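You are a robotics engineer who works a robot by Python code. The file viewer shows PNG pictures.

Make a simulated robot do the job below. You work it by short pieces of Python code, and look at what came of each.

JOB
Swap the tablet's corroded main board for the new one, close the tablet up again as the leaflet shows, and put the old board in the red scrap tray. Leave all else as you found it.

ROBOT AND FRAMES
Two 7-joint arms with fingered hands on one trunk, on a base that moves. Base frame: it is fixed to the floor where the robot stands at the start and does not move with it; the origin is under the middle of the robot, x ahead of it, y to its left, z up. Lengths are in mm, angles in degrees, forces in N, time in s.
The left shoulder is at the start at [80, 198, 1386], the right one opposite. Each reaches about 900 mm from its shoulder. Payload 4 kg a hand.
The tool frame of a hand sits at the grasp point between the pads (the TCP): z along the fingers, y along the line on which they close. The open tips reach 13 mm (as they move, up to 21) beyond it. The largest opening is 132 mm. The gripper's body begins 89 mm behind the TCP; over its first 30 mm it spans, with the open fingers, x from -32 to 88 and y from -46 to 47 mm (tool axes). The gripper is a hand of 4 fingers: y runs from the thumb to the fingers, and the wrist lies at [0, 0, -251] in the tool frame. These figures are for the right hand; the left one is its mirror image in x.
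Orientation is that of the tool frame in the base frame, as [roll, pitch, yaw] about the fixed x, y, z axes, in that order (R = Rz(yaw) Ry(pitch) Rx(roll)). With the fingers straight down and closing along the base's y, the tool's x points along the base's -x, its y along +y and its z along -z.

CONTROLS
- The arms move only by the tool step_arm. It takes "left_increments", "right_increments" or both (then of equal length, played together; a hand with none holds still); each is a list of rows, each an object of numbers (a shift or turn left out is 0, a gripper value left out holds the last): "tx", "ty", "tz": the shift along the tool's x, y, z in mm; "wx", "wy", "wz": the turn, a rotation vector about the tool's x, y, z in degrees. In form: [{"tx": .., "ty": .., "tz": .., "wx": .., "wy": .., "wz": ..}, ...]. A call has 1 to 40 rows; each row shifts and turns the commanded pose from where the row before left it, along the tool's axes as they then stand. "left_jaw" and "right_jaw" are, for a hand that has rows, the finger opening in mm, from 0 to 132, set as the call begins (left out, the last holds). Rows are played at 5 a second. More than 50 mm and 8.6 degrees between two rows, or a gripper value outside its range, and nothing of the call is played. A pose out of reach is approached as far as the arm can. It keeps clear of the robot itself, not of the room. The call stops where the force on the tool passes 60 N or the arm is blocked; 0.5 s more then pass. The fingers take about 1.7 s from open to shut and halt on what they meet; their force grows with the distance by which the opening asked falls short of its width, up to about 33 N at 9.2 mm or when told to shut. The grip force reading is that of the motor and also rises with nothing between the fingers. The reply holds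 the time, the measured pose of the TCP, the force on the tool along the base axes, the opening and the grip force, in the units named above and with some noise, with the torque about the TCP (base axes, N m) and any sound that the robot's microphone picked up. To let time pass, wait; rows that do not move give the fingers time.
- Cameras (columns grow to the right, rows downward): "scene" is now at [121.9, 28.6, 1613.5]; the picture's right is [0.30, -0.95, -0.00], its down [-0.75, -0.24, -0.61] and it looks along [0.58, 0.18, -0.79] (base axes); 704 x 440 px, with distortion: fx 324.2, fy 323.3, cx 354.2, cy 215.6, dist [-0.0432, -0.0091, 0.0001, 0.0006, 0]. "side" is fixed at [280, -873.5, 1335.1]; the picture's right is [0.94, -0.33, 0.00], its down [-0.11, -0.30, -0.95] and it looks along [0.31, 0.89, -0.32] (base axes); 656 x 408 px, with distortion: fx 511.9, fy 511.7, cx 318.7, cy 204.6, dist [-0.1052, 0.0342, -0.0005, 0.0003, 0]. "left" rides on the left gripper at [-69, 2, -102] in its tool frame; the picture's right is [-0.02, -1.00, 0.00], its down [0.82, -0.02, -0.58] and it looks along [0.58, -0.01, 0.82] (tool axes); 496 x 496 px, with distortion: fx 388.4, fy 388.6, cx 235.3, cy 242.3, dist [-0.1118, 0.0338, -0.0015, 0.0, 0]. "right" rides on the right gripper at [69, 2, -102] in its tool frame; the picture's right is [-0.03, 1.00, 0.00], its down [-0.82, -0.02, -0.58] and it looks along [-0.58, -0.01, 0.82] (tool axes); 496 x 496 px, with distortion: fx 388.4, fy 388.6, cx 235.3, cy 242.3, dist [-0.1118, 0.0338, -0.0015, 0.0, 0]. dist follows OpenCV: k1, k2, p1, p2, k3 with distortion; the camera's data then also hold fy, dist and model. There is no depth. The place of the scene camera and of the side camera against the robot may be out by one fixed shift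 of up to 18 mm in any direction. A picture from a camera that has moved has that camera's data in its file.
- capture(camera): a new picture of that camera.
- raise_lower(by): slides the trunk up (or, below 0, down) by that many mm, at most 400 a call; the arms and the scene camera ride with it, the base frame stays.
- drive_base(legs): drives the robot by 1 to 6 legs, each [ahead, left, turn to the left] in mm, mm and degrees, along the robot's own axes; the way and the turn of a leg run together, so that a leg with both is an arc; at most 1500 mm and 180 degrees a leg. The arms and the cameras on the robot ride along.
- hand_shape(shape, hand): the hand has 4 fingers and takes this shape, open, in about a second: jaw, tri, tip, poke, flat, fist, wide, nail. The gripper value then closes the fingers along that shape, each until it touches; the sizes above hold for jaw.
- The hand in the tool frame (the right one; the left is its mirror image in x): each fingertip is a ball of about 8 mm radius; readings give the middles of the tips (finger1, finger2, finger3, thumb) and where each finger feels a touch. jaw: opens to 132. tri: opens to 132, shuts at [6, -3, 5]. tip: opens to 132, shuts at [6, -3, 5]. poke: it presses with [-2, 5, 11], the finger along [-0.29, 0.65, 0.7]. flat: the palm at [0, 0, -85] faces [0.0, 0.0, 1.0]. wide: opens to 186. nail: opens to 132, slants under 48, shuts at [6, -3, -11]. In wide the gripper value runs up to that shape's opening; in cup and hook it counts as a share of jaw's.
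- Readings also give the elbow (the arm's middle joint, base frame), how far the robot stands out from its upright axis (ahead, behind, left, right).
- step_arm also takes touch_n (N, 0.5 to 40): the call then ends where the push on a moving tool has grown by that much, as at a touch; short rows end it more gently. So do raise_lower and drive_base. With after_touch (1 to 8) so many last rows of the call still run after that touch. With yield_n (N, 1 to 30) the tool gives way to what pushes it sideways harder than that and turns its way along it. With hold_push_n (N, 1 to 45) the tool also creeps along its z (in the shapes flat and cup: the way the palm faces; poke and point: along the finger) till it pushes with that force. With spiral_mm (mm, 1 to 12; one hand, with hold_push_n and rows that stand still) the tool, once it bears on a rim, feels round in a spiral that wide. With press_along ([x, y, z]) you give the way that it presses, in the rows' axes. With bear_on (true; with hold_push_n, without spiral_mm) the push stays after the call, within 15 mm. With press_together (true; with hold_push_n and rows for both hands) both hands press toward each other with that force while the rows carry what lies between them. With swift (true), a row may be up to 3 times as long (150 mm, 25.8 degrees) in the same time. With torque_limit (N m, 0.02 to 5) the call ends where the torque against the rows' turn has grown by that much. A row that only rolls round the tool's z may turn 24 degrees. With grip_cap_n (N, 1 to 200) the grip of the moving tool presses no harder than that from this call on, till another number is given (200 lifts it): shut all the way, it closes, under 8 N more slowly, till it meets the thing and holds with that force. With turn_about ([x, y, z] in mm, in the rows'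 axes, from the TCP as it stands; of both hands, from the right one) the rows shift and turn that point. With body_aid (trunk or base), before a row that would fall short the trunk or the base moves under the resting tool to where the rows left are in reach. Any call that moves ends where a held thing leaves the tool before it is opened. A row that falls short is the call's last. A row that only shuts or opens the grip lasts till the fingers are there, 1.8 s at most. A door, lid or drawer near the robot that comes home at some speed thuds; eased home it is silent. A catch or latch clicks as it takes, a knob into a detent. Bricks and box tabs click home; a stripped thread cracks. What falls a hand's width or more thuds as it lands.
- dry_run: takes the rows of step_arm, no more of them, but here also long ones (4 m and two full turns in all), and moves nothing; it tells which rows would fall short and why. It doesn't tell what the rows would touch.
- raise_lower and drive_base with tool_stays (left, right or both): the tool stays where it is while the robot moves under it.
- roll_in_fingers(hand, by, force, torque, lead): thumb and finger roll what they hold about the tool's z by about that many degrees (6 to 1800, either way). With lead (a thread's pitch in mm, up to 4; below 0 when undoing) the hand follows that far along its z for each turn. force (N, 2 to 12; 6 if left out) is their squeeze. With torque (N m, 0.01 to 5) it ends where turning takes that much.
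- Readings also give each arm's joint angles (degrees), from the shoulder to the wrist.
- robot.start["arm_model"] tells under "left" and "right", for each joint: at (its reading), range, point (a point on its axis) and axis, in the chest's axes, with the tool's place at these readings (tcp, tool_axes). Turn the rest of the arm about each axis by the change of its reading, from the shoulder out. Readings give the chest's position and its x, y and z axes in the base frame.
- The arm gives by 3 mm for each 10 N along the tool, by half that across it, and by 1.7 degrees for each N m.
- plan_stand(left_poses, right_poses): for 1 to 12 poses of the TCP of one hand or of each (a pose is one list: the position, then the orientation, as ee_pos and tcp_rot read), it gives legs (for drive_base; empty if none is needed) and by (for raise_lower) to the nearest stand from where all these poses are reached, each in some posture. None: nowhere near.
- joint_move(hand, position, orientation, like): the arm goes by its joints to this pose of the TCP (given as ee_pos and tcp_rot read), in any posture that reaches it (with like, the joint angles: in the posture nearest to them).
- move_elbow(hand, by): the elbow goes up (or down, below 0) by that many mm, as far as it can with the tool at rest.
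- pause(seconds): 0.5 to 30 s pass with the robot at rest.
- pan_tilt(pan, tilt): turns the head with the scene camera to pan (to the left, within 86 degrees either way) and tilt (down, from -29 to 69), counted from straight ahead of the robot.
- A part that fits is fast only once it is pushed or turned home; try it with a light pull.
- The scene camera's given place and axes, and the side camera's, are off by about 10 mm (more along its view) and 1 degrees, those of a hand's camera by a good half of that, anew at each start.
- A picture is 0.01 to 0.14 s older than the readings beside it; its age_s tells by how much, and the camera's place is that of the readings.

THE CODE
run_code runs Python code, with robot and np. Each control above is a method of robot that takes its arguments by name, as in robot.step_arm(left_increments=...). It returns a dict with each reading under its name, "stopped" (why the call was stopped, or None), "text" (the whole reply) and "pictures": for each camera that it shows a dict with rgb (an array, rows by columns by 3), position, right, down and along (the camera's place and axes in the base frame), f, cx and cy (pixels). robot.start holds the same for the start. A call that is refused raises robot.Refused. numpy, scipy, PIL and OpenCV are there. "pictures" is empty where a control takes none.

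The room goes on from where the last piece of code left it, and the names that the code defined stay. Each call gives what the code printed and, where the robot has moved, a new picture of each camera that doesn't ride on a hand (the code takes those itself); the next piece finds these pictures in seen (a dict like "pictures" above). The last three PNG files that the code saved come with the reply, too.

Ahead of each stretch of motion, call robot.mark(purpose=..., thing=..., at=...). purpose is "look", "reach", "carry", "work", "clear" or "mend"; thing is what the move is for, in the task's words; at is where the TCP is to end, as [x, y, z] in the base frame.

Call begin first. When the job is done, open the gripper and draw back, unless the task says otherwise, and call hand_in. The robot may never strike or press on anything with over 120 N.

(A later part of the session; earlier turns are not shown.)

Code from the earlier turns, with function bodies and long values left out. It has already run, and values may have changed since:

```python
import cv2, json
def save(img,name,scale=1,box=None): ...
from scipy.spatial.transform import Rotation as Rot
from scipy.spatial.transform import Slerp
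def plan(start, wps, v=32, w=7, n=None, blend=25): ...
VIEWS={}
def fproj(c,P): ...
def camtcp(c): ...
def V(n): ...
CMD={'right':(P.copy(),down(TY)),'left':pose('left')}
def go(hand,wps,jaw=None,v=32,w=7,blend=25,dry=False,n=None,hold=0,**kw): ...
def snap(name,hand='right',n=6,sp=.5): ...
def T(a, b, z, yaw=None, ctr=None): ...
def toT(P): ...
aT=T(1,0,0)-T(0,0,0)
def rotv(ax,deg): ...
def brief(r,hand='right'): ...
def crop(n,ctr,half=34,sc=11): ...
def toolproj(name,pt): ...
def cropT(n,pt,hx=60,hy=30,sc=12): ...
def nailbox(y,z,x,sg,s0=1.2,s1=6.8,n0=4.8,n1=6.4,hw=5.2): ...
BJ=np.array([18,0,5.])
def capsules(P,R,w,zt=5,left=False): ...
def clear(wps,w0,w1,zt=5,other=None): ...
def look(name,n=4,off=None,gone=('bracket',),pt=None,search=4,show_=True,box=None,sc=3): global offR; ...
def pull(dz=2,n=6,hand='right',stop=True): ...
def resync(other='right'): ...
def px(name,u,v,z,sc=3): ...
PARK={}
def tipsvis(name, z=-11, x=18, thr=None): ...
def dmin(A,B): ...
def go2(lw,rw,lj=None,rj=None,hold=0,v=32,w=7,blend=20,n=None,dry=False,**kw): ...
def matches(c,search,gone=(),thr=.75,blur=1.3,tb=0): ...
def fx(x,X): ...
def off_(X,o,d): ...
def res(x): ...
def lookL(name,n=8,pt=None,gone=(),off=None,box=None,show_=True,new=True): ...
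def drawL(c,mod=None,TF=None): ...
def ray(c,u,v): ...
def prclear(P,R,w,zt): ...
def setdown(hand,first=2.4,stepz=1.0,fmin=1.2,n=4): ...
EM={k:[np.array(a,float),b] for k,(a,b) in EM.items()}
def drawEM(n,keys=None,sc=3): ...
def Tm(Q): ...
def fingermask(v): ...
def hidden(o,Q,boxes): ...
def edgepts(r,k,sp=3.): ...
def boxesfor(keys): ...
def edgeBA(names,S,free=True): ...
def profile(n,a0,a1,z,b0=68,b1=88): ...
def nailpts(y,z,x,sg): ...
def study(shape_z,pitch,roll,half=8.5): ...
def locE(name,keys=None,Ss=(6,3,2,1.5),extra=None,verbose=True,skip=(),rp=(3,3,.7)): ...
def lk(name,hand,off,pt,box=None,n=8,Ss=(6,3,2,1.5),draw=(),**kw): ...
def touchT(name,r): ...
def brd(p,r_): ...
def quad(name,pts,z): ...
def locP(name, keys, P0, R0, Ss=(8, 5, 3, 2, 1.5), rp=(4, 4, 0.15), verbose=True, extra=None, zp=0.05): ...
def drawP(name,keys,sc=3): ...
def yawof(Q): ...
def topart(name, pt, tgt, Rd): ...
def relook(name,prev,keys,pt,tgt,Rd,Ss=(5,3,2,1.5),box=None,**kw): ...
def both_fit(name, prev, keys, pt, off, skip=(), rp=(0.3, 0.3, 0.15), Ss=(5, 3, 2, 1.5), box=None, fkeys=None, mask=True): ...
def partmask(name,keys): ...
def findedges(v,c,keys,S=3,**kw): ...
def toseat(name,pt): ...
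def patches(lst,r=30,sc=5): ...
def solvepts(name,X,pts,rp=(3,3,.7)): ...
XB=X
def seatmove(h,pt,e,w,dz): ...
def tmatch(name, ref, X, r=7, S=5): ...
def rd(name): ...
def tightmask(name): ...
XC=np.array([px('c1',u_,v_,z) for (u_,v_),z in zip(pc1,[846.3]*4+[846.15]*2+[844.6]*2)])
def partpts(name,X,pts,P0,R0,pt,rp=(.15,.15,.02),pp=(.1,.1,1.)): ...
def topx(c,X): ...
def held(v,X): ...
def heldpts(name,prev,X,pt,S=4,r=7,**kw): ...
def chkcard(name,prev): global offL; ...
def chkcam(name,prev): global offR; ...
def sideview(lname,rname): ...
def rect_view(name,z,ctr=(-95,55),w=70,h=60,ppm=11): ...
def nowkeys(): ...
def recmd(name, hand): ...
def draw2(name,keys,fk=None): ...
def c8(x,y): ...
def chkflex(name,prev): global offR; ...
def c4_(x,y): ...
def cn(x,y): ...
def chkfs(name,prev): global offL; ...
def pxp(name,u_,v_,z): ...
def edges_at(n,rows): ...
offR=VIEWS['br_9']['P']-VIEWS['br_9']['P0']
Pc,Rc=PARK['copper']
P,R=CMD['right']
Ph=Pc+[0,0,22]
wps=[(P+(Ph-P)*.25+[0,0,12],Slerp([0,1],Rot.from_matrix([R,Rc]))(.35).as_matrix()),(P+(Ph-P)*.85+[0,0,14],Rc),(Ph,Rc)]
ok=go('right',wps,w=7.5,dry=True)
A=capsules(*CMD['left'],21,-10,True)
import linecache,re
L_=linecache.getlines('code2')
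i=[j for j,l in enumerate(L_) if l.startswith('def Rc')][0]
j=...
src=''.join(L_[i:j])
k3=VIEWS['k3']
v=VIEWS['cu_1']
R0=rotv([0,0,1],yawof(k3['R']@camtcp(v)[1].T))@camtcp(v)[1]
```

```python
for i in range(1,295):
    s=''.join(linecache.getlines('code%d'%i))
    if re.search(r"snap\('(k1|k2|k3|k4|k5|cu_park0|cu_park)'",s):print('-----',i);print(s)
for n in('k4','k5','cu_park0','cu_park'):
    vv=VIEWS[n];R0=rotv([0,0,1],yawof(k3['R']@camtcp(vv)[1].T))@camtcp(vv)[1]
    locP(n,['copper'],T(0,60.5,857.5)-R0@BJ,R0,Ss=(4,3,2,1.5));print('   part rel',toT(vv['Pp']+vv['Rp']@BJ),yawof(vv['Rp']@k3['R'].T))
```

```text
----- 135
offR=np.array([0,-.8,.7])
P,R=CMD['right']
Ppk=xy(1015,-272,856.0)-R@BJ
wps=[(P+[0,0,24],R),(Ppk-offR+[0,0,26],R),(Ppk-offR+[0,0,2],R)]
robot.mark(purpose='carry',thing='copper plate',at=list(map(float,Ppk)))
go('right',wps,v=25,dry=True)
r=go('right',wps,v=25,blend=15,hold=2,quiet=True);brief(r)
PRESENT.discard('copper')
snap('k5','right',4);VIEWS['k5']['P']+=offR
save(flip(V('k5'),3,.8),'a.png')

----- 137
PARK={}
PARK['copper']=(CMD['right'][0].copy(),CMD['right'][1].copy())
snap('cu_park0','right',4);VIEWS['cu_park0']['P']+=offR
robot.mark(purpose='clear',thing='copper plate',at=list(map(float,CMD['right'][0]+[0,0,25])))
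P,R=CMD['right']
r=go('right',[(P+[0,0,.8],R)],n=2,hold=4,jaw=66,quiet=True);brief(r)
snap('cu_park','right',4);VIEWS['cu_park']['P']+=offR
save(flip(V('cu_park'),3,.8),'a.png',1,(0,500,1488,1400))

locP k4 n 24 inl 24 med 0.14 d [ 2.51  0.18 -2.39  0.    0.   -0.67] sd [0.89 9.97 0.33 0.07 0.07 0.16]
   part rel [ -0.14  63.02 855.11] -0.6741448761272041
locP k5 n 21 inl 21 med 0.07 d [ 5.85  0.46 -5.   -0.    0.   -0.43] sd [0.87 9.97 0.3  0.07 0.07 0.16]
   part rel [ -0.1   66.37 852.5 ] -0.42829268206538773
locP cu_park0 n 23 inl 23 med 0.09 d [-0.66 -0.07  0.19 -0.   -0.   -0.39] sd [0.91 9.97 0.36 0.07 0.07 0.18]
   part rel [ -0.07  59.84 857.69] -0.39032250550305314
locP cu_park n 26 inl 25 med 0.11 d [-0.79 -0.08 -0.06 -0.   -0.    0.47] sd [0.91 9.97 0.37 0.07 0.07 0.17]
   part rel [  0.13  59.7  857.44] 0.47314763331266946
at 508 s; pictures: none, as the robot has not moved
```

```python
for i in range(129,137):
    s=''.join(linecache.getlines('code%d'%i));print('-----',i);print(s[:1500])
save(np.hstack([cv2.resize(VIEWS[n]['rgb'][::-1,::-1].copy(),None,fx=1.5,fy=1.5,interpolation=cv2.INTER_CUBIC) for n in('k4','k5')]),'c.png',1)
```

```text
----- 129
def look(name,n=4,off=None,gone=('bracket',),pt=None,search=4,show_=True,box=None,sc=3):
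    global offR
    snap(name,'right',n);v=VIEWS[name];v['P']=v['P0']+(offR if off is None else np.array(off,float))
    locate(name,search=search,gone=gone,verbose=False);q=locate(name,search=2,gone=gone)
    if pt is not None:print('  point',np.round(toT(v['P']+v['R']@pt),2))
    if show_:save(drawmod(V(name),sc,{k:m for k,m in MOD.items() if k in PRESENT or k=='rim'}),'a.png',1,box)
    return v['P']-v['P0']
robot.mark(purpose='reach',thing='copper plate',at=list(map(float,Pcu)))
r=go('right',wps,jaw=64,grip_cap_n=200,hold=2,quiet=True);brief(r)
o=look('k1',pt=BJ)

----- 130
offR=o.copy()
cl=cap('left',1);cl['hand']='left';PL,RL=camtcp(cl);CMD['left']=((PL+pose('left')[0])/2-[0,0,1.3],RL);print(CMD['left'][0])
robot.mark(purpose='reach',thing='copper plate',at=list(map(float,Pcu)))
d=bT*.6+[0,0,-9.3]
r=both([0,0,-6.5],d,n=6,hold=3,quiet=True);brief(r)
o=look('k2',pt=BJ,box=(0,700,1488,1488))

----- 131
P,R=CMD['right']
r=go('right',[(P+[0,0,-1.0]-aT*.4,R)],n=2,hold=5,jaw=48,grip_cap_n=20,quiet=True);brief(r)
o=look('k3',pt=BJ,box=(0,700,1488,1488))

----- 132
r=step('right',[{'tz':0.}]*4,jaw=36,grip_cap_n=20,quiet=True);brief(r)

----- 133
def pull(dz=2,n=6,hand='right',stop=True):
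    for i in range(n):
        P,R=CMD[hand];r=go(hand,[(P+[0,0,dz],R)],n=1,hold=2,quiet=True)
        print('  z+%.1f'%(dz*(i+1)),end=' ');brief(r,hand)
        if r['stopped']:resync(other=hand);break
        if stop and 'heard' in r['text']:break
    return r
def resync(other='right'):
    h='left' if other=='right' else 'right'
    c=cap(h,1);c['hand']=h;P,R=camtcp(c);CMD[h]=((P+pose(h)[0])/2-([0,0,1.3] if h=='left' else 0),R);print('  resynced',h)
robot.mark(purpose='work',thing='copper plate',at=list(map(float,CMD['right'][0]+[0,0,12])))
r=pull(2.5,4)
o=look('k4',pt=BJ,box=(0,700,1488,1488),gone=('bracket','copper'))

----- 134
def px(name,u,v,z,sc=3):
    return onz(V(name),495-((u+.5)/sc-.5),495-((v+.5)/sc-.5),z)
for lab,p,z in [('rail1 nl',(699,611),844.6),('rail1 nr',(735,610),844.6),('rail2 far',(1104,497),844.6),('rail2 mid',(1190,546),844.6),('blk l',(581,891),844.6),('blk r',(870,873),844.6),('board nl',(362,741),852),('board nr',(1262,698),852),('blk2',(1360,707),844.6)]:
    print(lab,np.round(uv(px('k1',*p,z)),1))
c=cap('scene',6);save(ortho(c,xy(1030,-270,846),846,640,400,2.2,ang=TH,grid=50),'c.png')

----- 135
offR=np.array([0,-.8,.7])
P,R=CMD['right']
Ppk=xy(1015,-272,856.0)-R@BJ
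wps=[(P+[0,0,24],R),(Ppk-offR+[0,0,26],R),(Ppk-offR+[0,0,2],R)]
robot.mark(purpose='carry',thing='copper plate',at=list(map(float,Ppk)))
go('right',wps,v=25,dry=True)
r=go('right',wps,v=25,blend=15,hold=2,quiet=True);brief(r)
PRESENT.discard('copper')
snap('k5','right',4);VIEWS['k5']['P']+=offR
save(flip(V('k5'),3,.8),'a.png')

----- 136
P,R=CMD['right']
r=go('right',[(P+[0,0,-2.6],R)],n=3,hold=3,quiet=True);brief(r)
at 508 s; pictures: c.png
```

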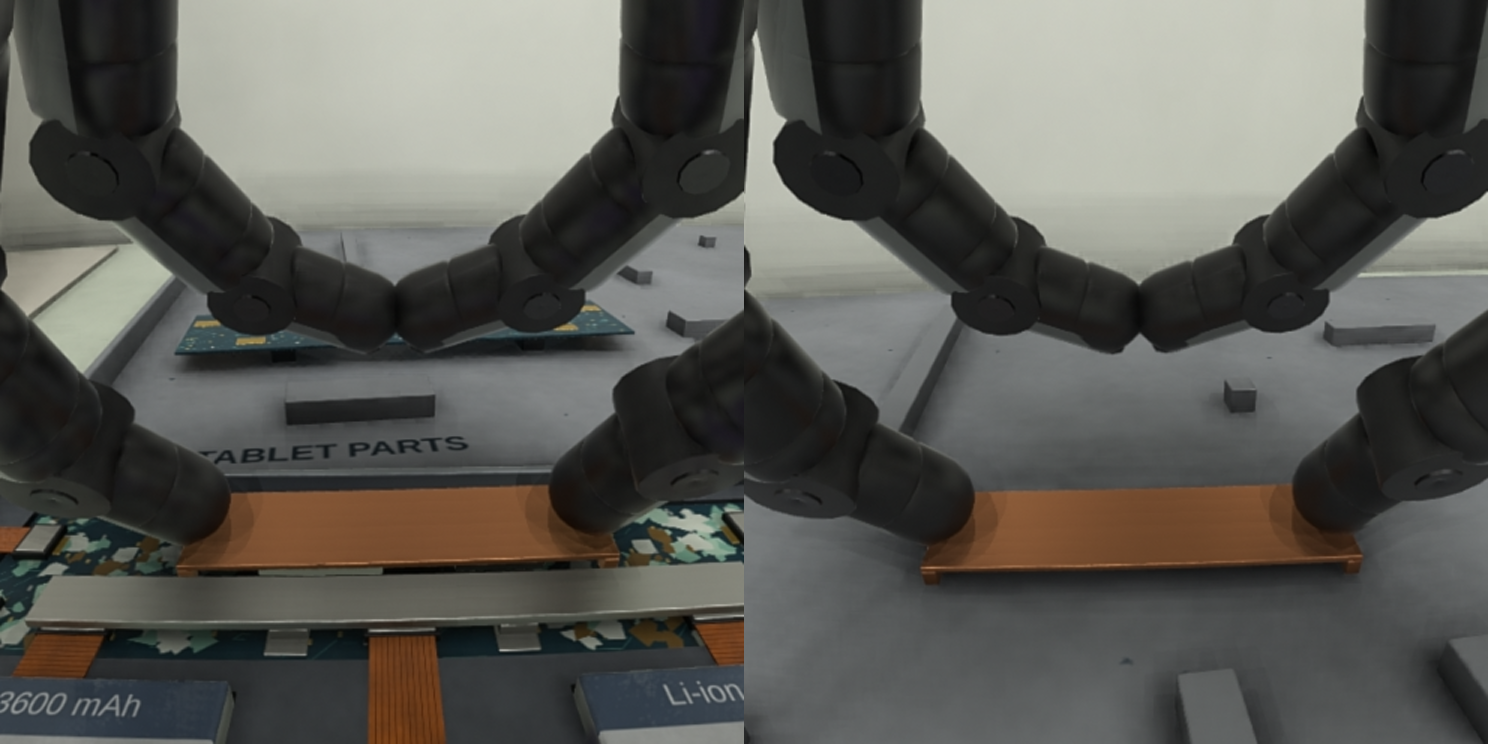

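```python
Rk3=camtcp(VIEWS['k1'])[1];Rk3=rotv([0,0,1],-.17)@Rk3
tgtC=T(0.2,60.3,856.2)
P2,R2=topart('cu_1',BJ,tgtC,Rk3)
robot.mark(purpose='reach',thing='copper heat strip',at=P2.tolist())
r=go('right',[(P2+[0,0,8],R2),(P2,R2)],n=7,blend=6,hold=3,quiet=True);brief(r)
snap('cu_2','right',8);v=VIEWS['cu_2'];v['P']=v['P0']+offR
save(np.vstack([cv2.resize(VIEWS[n]['rgb'][::-1,::-1][290:420].copy(),None,fx=3,fy=3,interpolation=cv2.INTER_CUBIC) for n in('k2','cu_2','cu_park')]),'a.png',1)
```

```text
move [  0.06   2.59 -21.28] yaw -0.51
t 509.6 None w 65.7 gf 0.0 F [0.25, -0.22, 0.35] Fo [-0.21, 0.24, 0.21] 
  touch [None, None, None, [22.1, -38.3, 11.2]] 
  tips [[18.7, 41.0, 5.5], [-18.6, 41.0, 5.2], [-18.2, -41.6, 5.9], [17.9, -41.6, 5.0]]
at 510 s; pictures: scene, side, a.png
```

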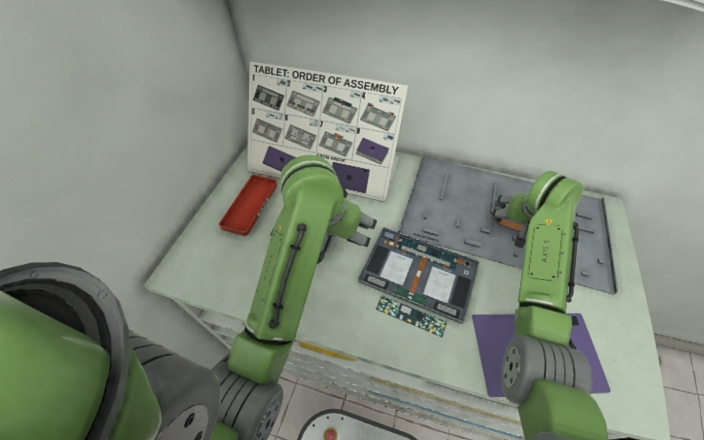

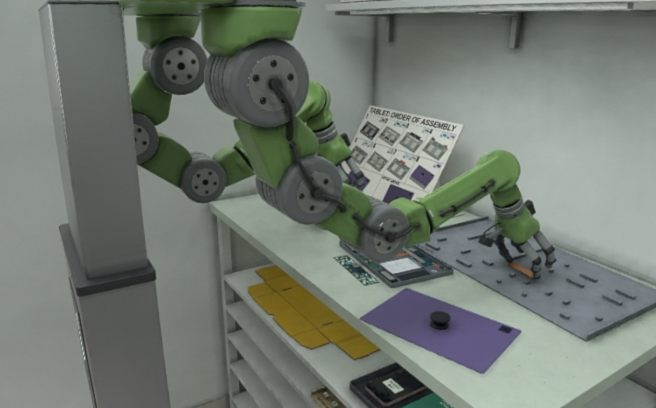

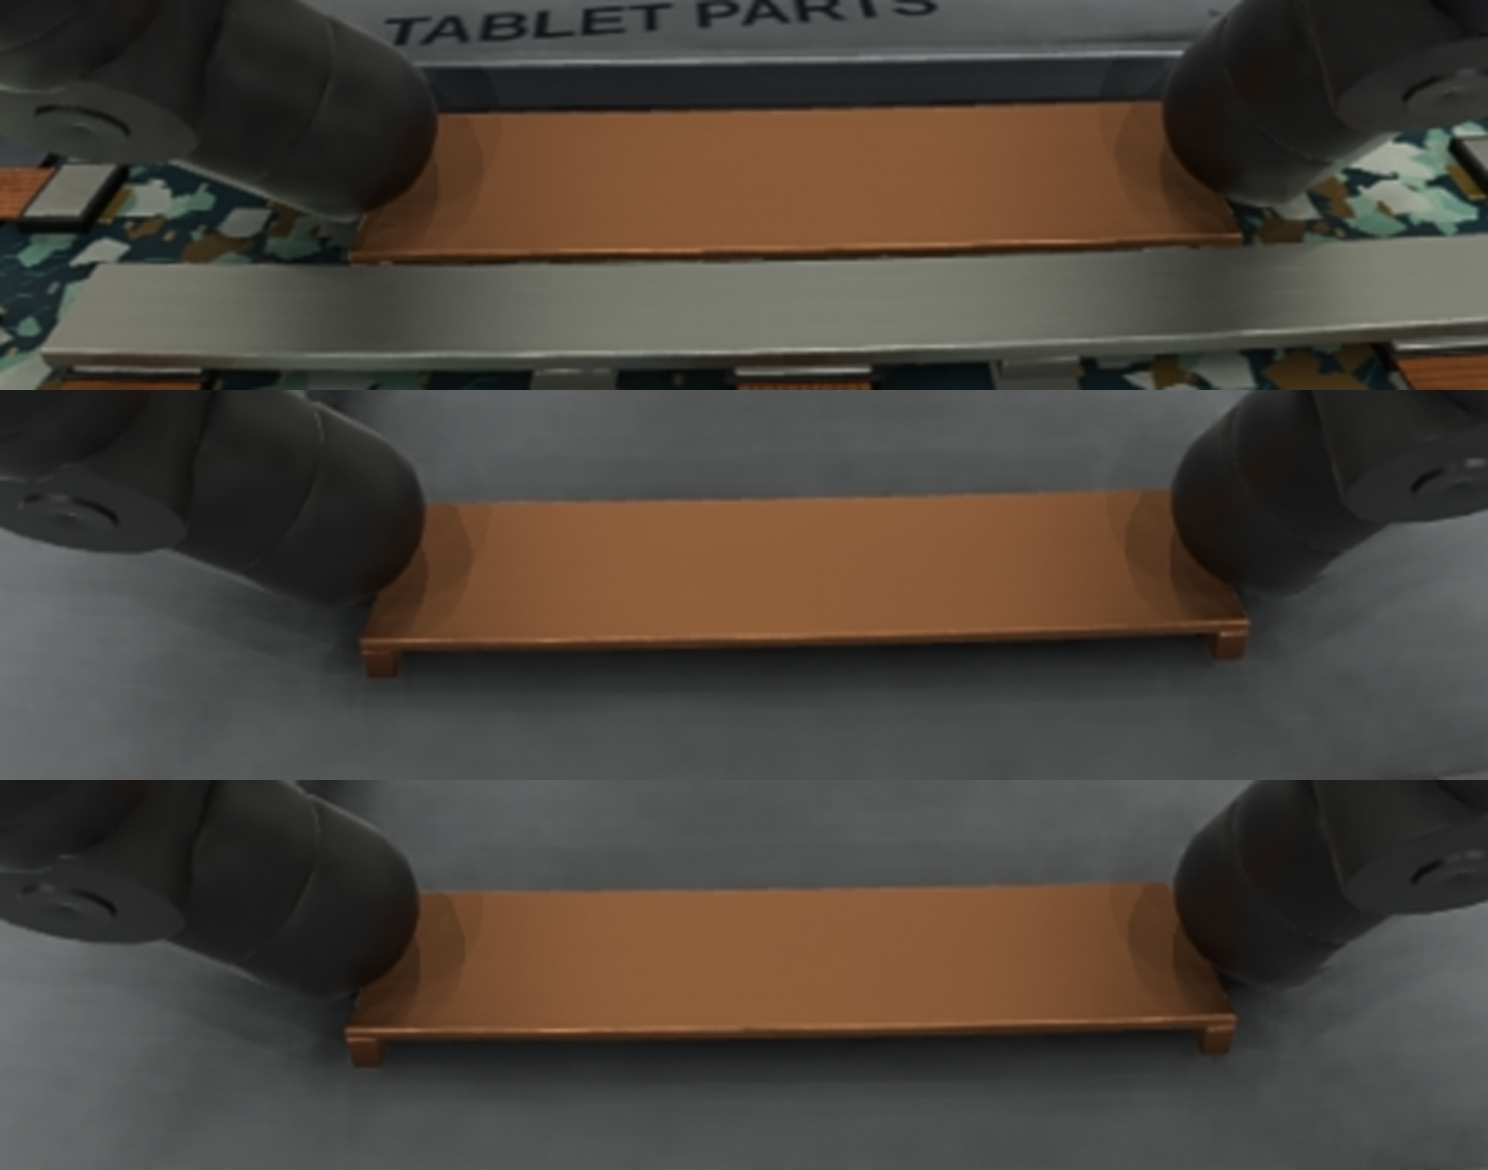

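```python
P,R=CMD['right']
r=go('right',[(P+[0,0,-1.8]+aT*.6,R)],n=1,hold=8,jaw=36,grip_cap_n=20,quiet=True);brief(r)
snap('cu_3','right',8);v=VIEWS['cu_3'];v['P']=v['P0']+offR
save(np.vstack([cv2.resize(VIEWS[n]['rgb'][::-1,::-1][290:420].copy(),None,fx=3,fy=3,interpolation=cv2.INTER_CUBIC) for n in('k4','cu_3','cu_park0')]),'a.png',1)
```

```text
t 511.5 None w 44.6 gf 20.6 F [-0.16, 0.47, 3.93] Fo [-0.01, 0.03, 0.06] 
  touch [[20.6, 36.8, 13.9], None, None, [20.3, -38.0, 12.5]] 
  tips [[18.3, 37.1, 5.2], [-18.4, 6.9, -1.7], [-18.0, -5.6, -2.0], [17.7, -34.9, 4.6]]
at 512 s; pictures: scene, side, a.png
```

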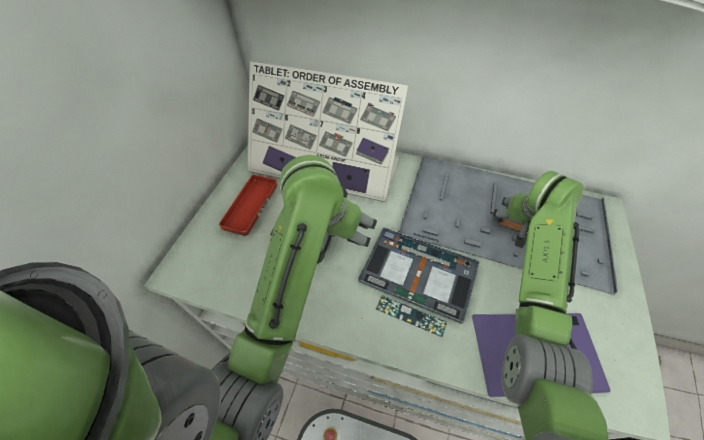

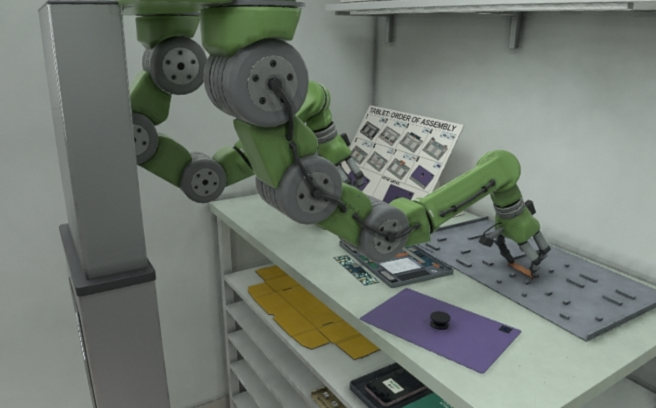

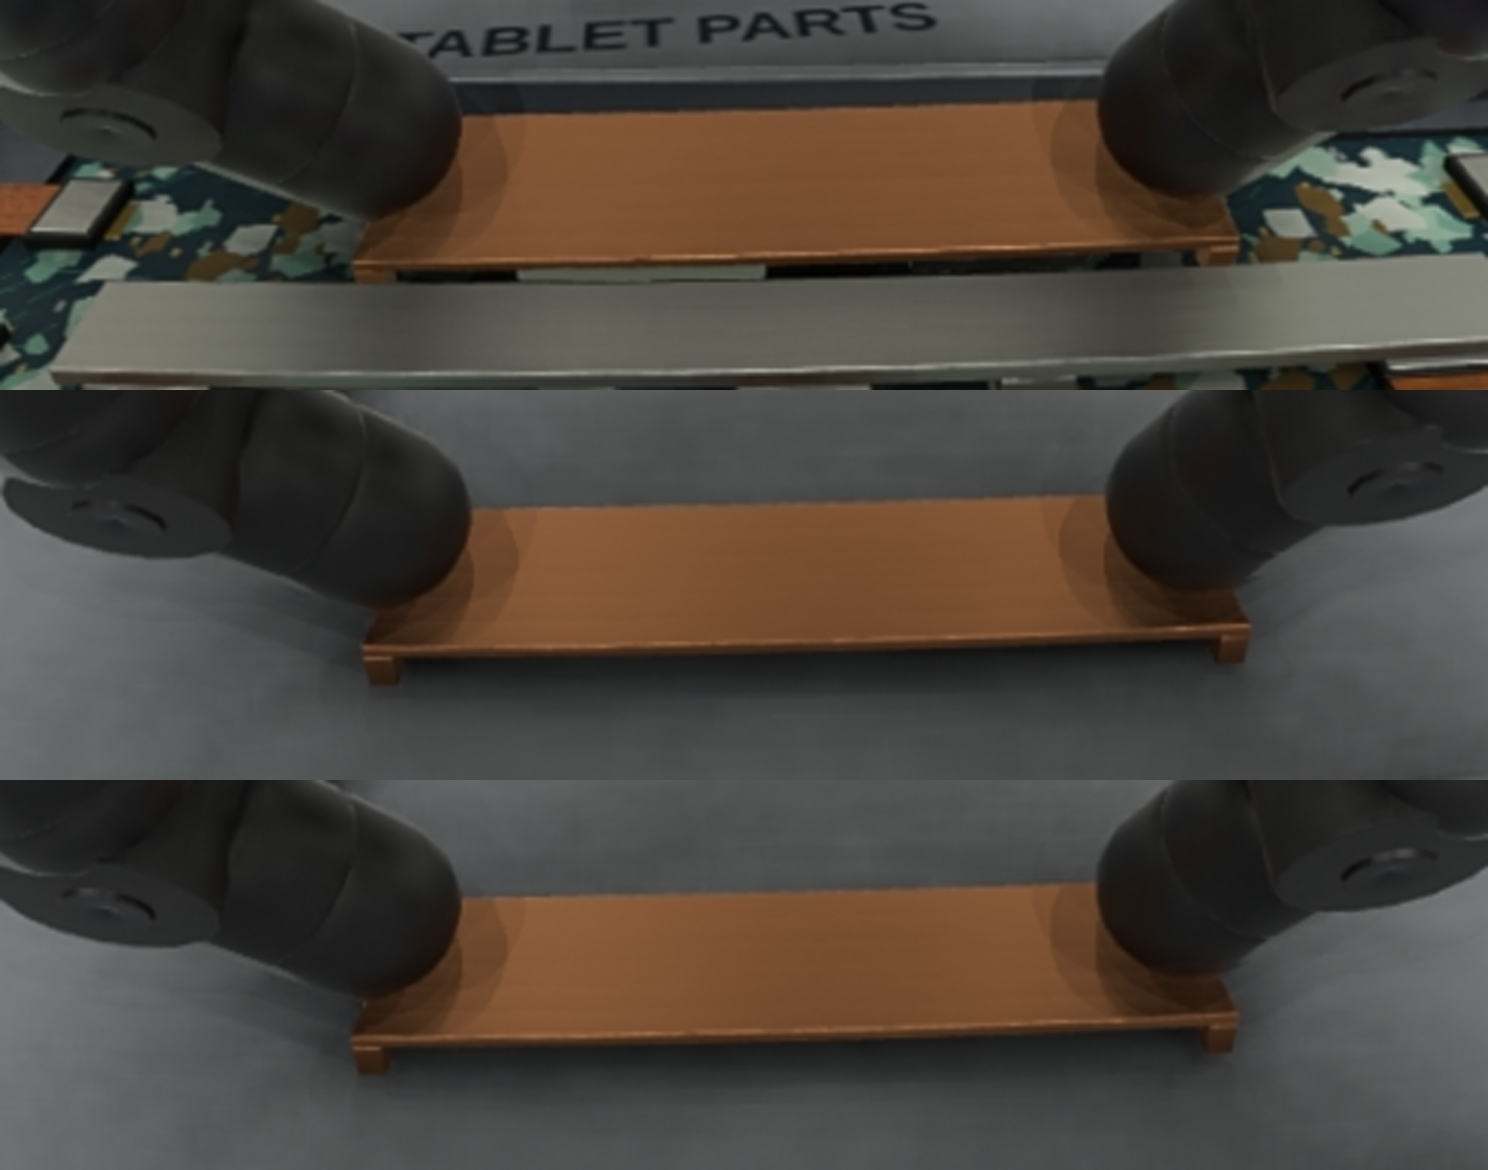

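```python
v=VIEWS['cu_3'];R0=rotv([0,0,1],yawof(Rk3@camtcp(v)[1].T))@camtcp(v)[1]
locP('cu_3',['copper'],T(-.9,60,857.8)-R0@BJ,R0,Ss=(4,3,2,1.5));rel=toT(v['Pp']+v['Rp']@BJ);print(rel,yawof(v['Rp']@Rk3.T))
P,R=CMD['right'];dy=yawof(v['Rp']@camtcp(v)[1].T);R2=rotv([0,0,1],dy)@R
offR=np.array([-.4,-.9,1.2])
P2=T(-.9,60,857.8+7)-offR-R2@BJ
wps=[(P+[0,0,26],R),(P2+[0,0,18],R2),(P2,R2)]
ok=go('right',wps,v=25,blend=15,dry=True)
A=capsules(*CMD['left'],21,-10,True);print([round(dmin(A,capsules(p,r_,56,5))) for p,r_ in plan(CMD['right'],wps,v=25)])
robot.mark(purpose='carry',thing='copper heat strip',at=(P2-[0,0,7]).tolist())
if ok:
    r=go('right',wps,v=25,blend=15,hold=2,quiet=True);brief(r)
    snap('cu_4','right',8);v=VIEWS['cu_4'];v['P']=v['P0']+offR
    v['Pp'],v['Rp']=VIEWS['cu_3']['Pp'],VIEWS['cu_3']['Rp']
    o=locE('cu_4',keys=['batR','batL','brk','tabL','tabS','card','cam'],extra=partmask('cu_4',['copper']))
    im=drawEM('cu_4',['batR','batL','brk','tabL','tabS','card','cam','copper']);im2=drawP('cu_4',['copper']);m=(im2[:,:,0]>200)&(im2[:,:,1]<90)&(im2[:,:,2]>200);im[m]=(0,255,255);save(im,'a.png',1,(0,700,1488,1488))
```

```text
locP cu_3 n 23 inl 22 med 0.10 d [-0.11 -0.02 -0.09 -0.   -0.    0.1 ] sd [0.91 9.97 0.35 0.07 0.07 0.18]
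[ -0.86  59.88 857.71] 0.09885800709315758
14 rows: every row is in reach
[282, 283, 284, 267, 245, 223, 200, 178, 156, 134, 112, 90, 67, 62, 61]
t 514.8 None w 44.6 gf 19.6 F [0.06, 0.19, -0.03] Fo [-0.45, 0.11, 0.0] 
  touch [[19.7, 36.9, 13.9], None, None, [20.1, -38.2, 13.1]] 
  tips [[18.3, 37.1, 5.2], [-18.4, 6.9, -1.7], [-18.0, -5.6, -2.0], [17.7, -34.9, 4.6]]
locE cu_4 n 30 inl 30 med 0.09 vis-cmd [-0.23 -1.01 -0.41] rot [ 0.01 -0.   -0.24] sd [0.45 0.45 0.54 0.1 ]
at 515 s; pictures: scene, side, a.png
```

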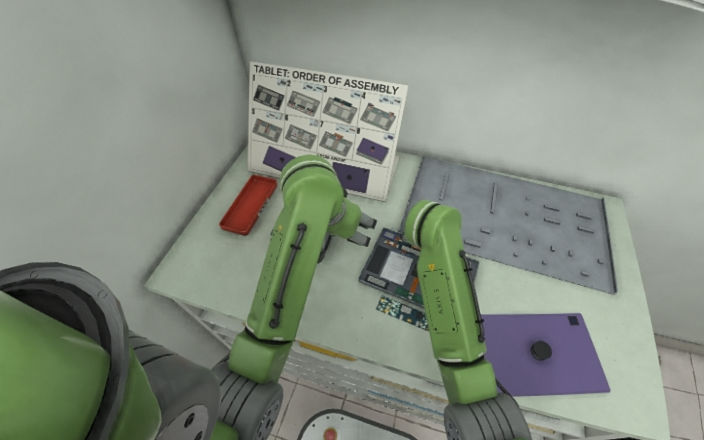

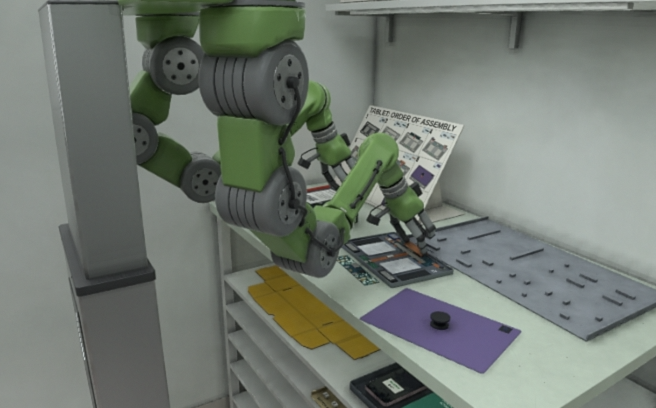

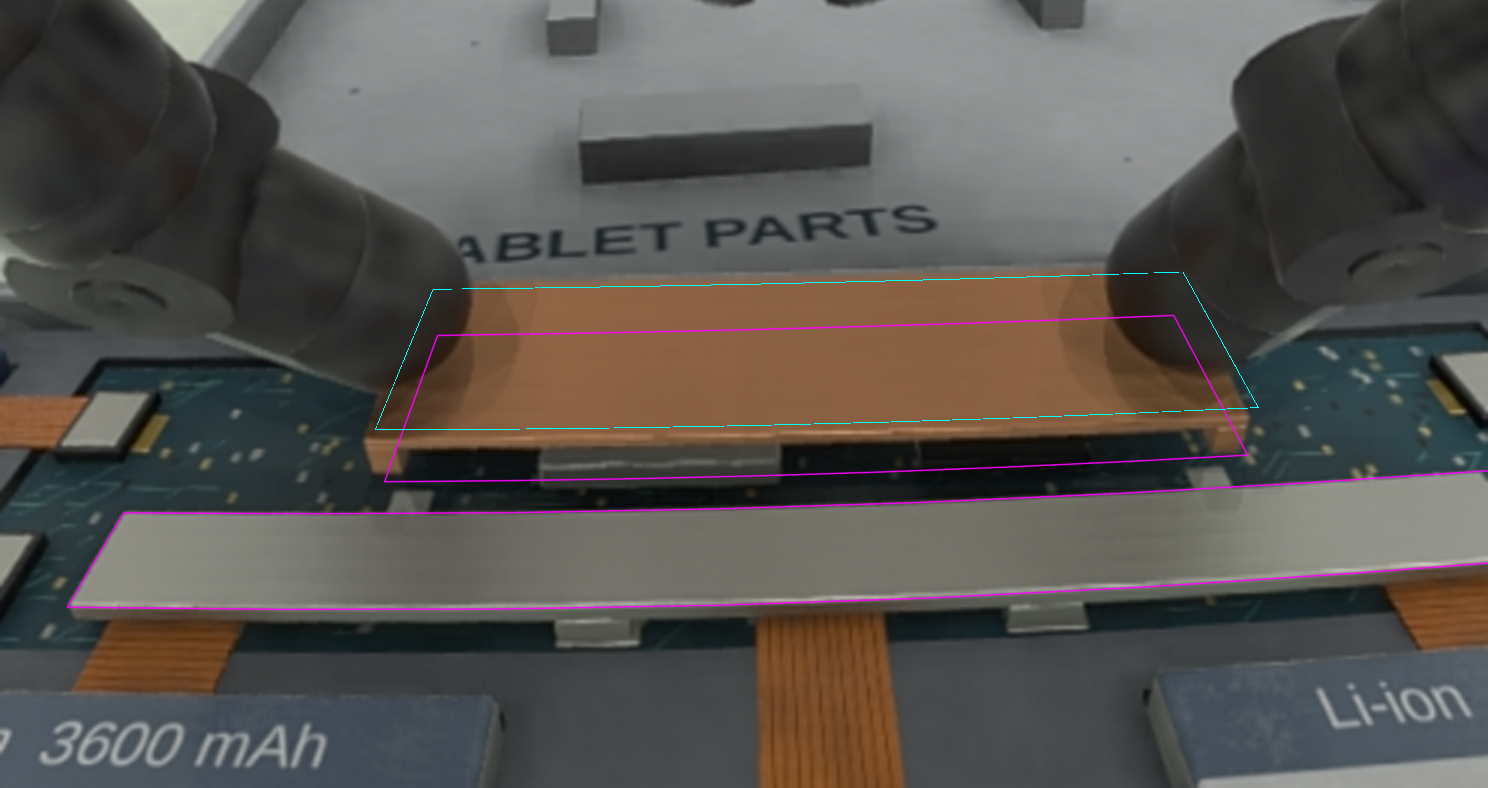

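```python
def crop(n,box,sc=6):
    im=VIEWS[n]['rgb'][::-1,::-1];x0,y0,x1,y1=box
    return cv2.resize(im[y0:y1,x0:x1].copy(),None,fx=sc,fy=sc,interpolation=cv2.INTER_CUBIC)
save(np.vstack([np.hstack([crop(n,(105,345,165,400),12),crop(n,(370,345,430,400),12)]) for n in('k2','cu_4')]),'a.png',1)
save(np.vstack([crop(n,(0,300,496,496),3) for n in('k1','k2')]),'b.png',1)
print(np.round([toT(x) for x in XB],1),np.round([toT(x) for x in XC],1))
```

```text
[[-24.2  31.4 846.2]
 [ 23.5  31.3 846.2]
 [-27.4 111.3 844.6]
 [ 11.8 114.7 844.6]] [[ 96.8  45.6 846.3]
 [106.1  45.6 846.3]
 [106.   36.4 846.3]
 [ 96.8  36.4 846.3]
 [ 80.5  31.4 846.2]
 [ 75.8  37.  846.2]
 [ 78.7 121.  844.6]
 [117.8 123.9 844.6]]
at 515 s; pictures: a.png, b.png
```

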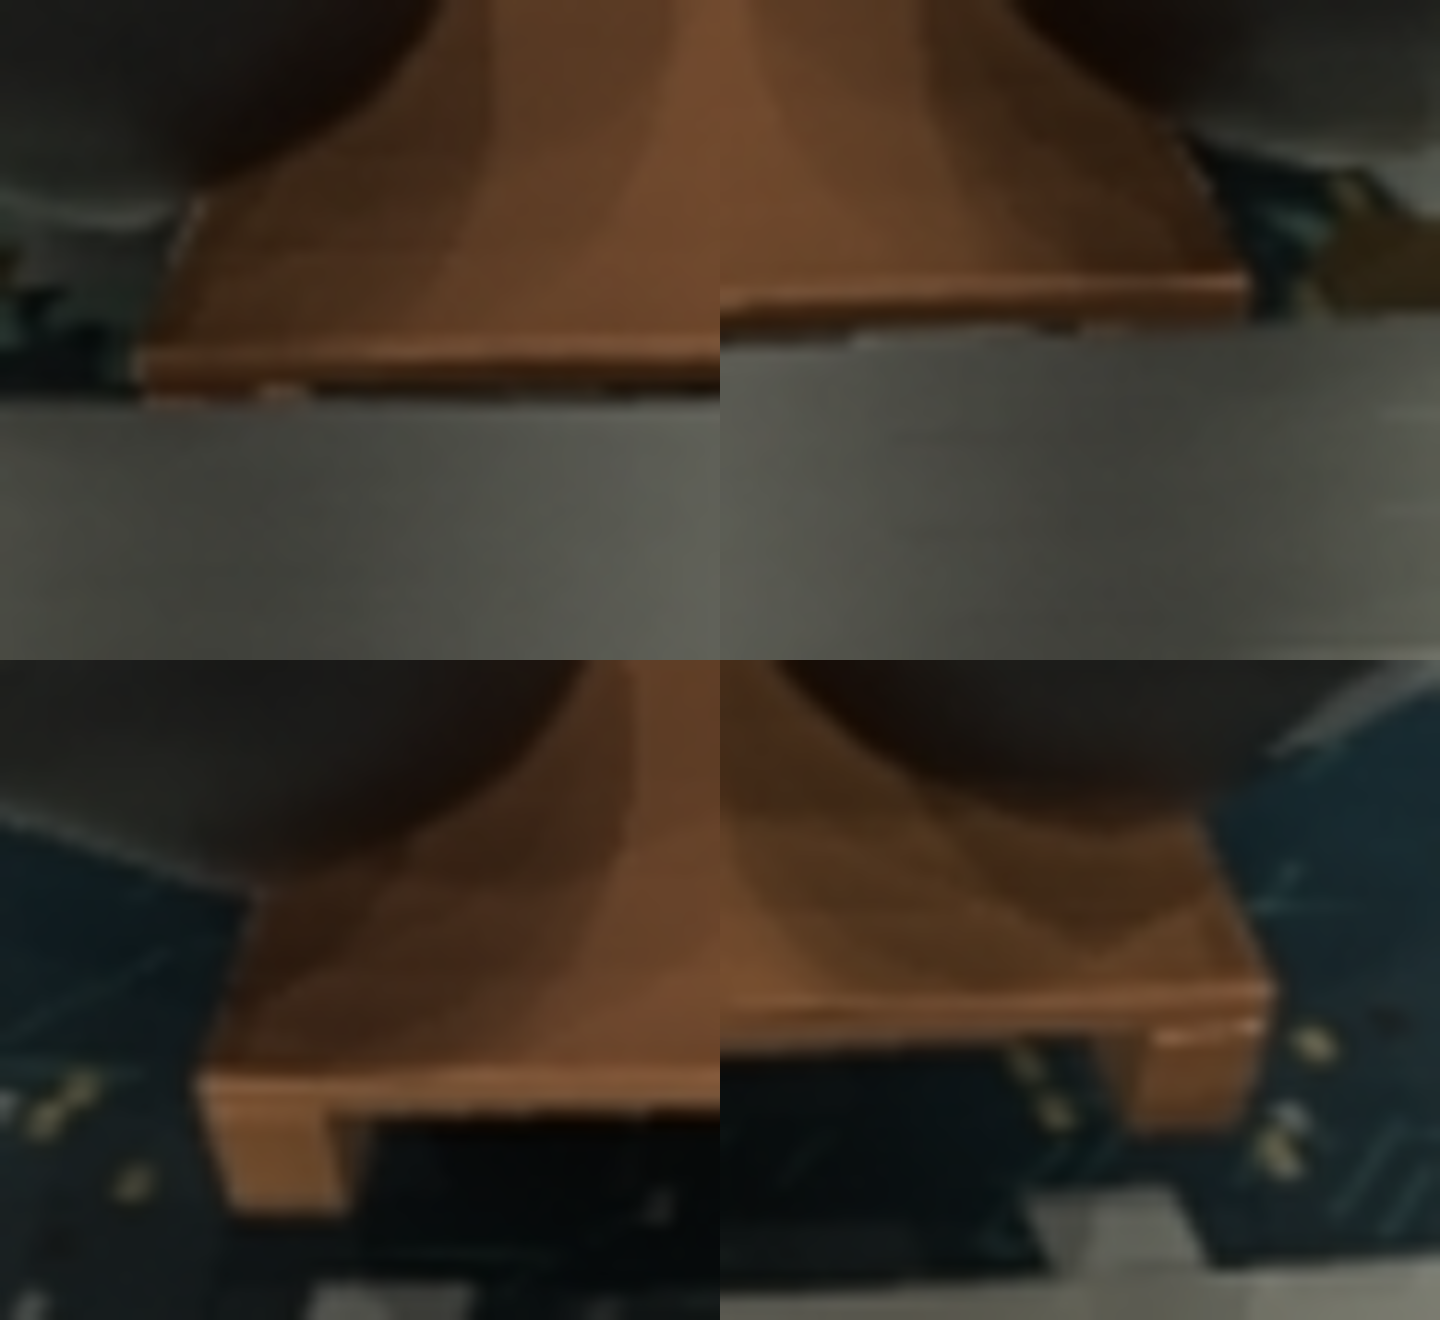

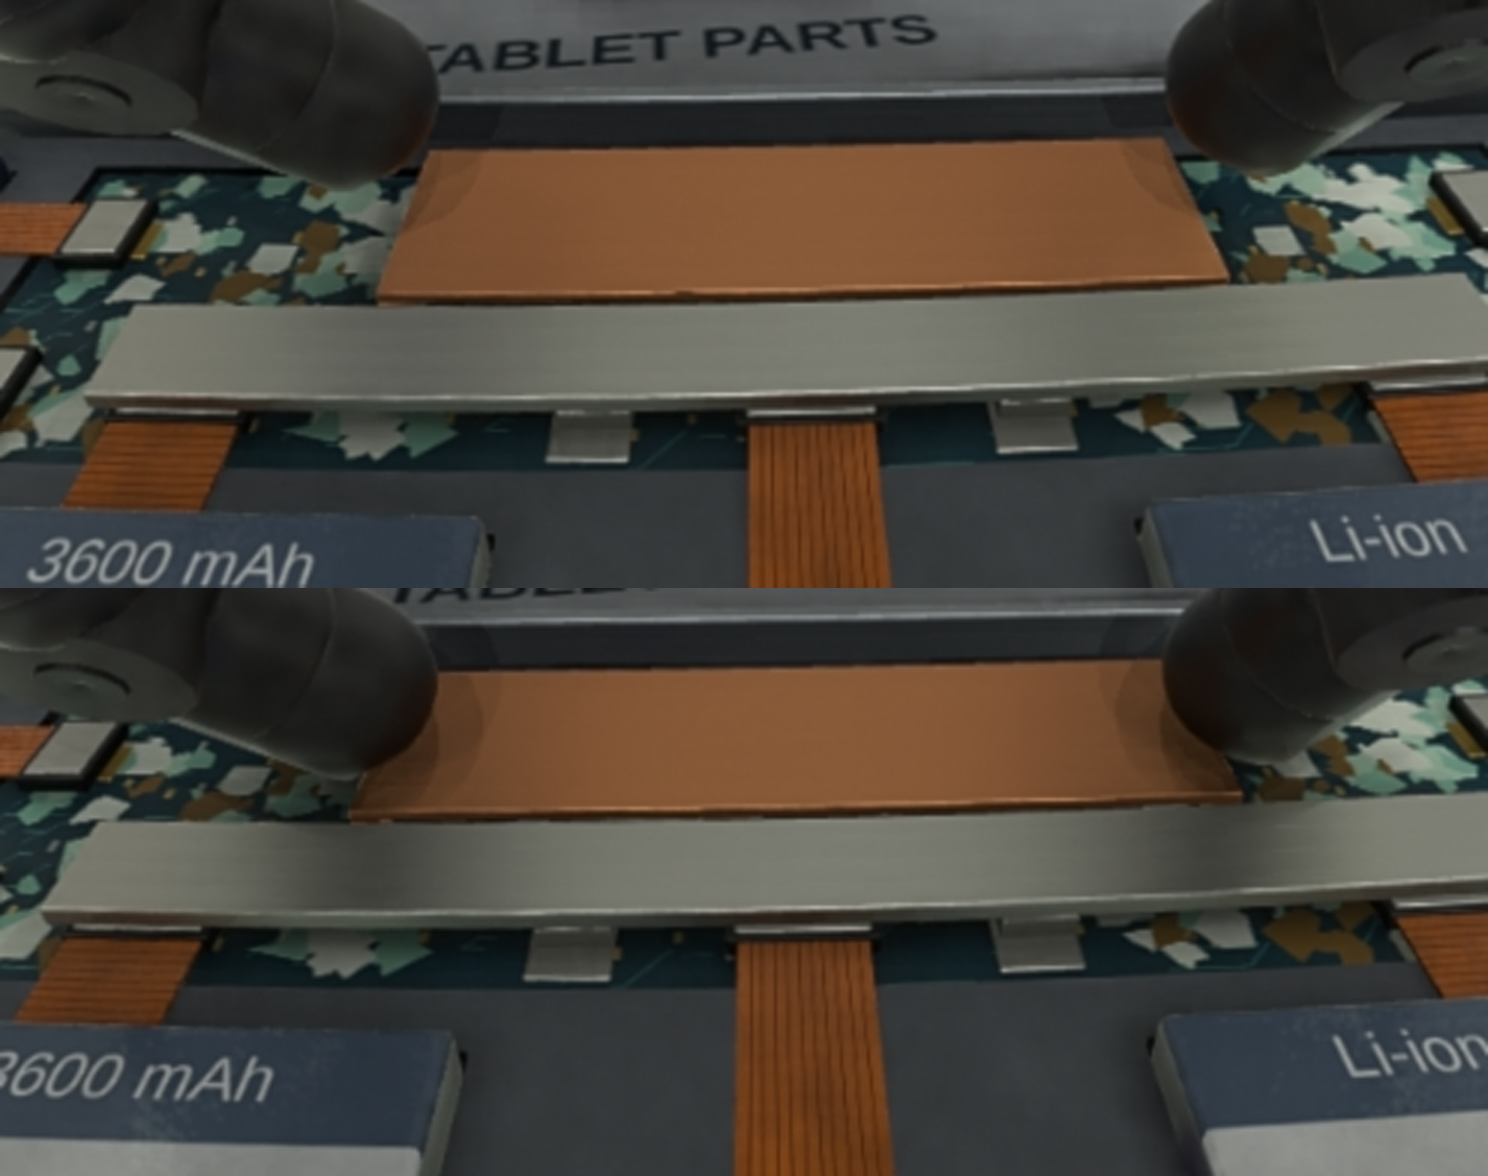

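```python
locE('k1',keys=['batR','batL','tabL','tabS','card','cam','copper'],Ss=(3,2,1.5))
XK=np.array([px('k1',480,1420,849.3),px('k1',1152,1405,849.6),px('k1',100,1460,849.3),px('k1',250,1460,849.3),px('k1',1345,1440,849.6),px('k1',1430,1435,849.6),px('k1',135,1128,847.),px('k1',75,1150,847.),px('k1',1448,1085,847.)])
print(np.round([toT(x) for x in XK],1))
pts=tmatch('cu_4','k1',XK,S=6);solvepts('cu_4',XK,pts)
v=VIEWS['cu_4'];print(toT(v['P']+v['R']@BJ))
# copper corners in the seated picture
cs=[px('k1',378,1198,849.93),px('k1',1228,1178,849.93),px('k1',430,1052,849.93),px('k1',1161,1038,849.93)];print(np.round([toT(x) for x in cs],2))
print('pads',[np.round(toT(px('cu_4',u_,w_,845.)),1) for u_,w_ in[(392,1191),(433,1191),(1187,1168),(1223,1166)]])
```

```text
locE k1 n 48 inl 36 med 0.30 vis-cmd [-0.29 -0.99  1.68] rot [ 0.03 -0.14 -0.16] sd [0.07 0.08 0.08 0.08]
[[-24.2  30.4 849.3]
 [ 24.8  30.  849.6]
 [-50.9  26.7 849.3]
 [-40.   27.  849.3]
 [ 37.8  26.3 849.6]
 [ 44.2  26.3 849.6]
 [-66.2  63.4 847. ]
 [-70.8  60.2 847. ]
 [ 67.7  66.  847. ]]
   match 0.89 [1.25 1.75]   match 0.94 [5.5  1.75]   match 0.98 [-1.25  2.5 ]   match 0.99 [-0.5  2.5]   match 0.83 [6. 2.]   match 0.64 [6.  1.5]   match 0.99 [ 0.75 -1.5 ]   match 0.98 [ 0.25 -0.75]   match 0.88 [ 0.5 -6. ]
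res [ 0.11 -0.14 -1.   -1.12  0.7  -0.05  0.75 -0.24 -0.59 -1.32 -0.28 -0.95
 -1.64  0.97 -1.36  0.46  3.47  3.81] vis-cmd [-1.48 -1.55  0.97] [-0.06 -0.71 -0.12]
[ -0.44  59.09 864.36]
[[-37.41  51.53 849.93]
 [ 38.21  51.8  849.93]
 [-37.67  71.72 849.93]
 [ 38.25  71.81 849.93]]
pads [array([-38.8,  55.8, 845. ]), array([-34.9,  55.8, 845. ]), array([ 36.1,  56.1, 845. ]), array([ 39.7,  56.1, 845. ])]
at 515 s; pictures: none, as the robot has not moved
```

```python
k=list(range(8));solvepts('cu_4',XK[k],[pts[i] for i in k]);pts=tmatch('cu_4','k1',XK,S=7);solvepts('cu_4',XK[k],[pts[i] for i in k]);print(toT(v['P']+v['R']@BJ))
solvepts('cu_4',XK,pts);print(toT(v['P']+v['R']@BJ))
def drawall(n,keys,sc=3):
    im=cv2.resize(VIEWS[n]['rgb'][::-1,::-1].copy(),None,fx=sc,fy=sc,interpolation=cv2.INTER_CUBIC);c=V(n)
    for k_ in keys:
        a0,a1,b0,b1,z=EM[k_][0]
        for (pa,pb),(qa,qb) in[((a0,b0),(a1,b0)),((a1,b0),(a1,b1)),((a1,b1),(a0,b1)),((a0,b1),(a0,b0))]:
            X=np.array([T(pa+(qa-pa)*t,pb+(qb-pb)*t,z) for t in np.linspace(0,1,40)]);d=(X-c['position'])@np.array(c['along']);
            x_=np.abs((X-c['position'])@np.array(c['right']))/np.maximum(d,1);y_=np.abs((X-c['position'])@np.array(c['down']))/np.maximum(d,1)
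            X=X[(d>20)&(x_<.85)&(y_<.85)]
            if len(X)>1:cv2.polylines(im,[np.round(((495-fproj(c,X))+.5)*sc-.5).astype(np.int32)],False,(255,0,255),1)
    return im
save(np.vstack([drawall(n,['batR','batL','brk','copper','can','cam','card'])[900:] for n in('k1','cu_4')]),'a.png',1)
```

```text
res [-0.08 -0.14 -0.59 -0.04  0.48 -0.79  0.47 -0.71  0.14  0.04  0.63  0.54
 -0.83  1.09 -0.55  0.43] vis-cmd [-1.41 -1.76  0.69] [-0.05 -0.21 -0.41]
   match 0.89 [0.   0.25]   match 0.94 [0.75 0.  ]   match 0.98 [-0.5   0.75]   match 0.99 [-0.25  0.5 ]   match 0.99 [0.5  0.25]   match 0.99 [0.5  0.25]   match 0.99 [ 0.75 -1.  ]   match 0.98 [ 0.5 -0.5]   match 0.87 [-5.75 -7.  ]
res [ 0.05 -0.17 -0.24  0.28  0.38 -0.78  0.18 -0.47  0.18  0.11  0.26  0.13
 -0.64  0.88 -0.41  0.37] vis-cmd [-1.53 -1.87  0.79] [-0.06 -0.18 -0.48]
[ -0.22  58.9  864.29]
res [ 0.35 -0.16 -0.79 -1.12  0.67  0.19  0.59  0.14 -0.83 -1.66 -1.02 -1.8
 -1.74  0.75 -1.52  0.43  4.72  4.88] vis-cmd [-1.59 -1.59  1.11] [-0.03 -0.81 -0.07]
[ -0.4   59.01 864.48]
at 515 s; pictures: a.png
```

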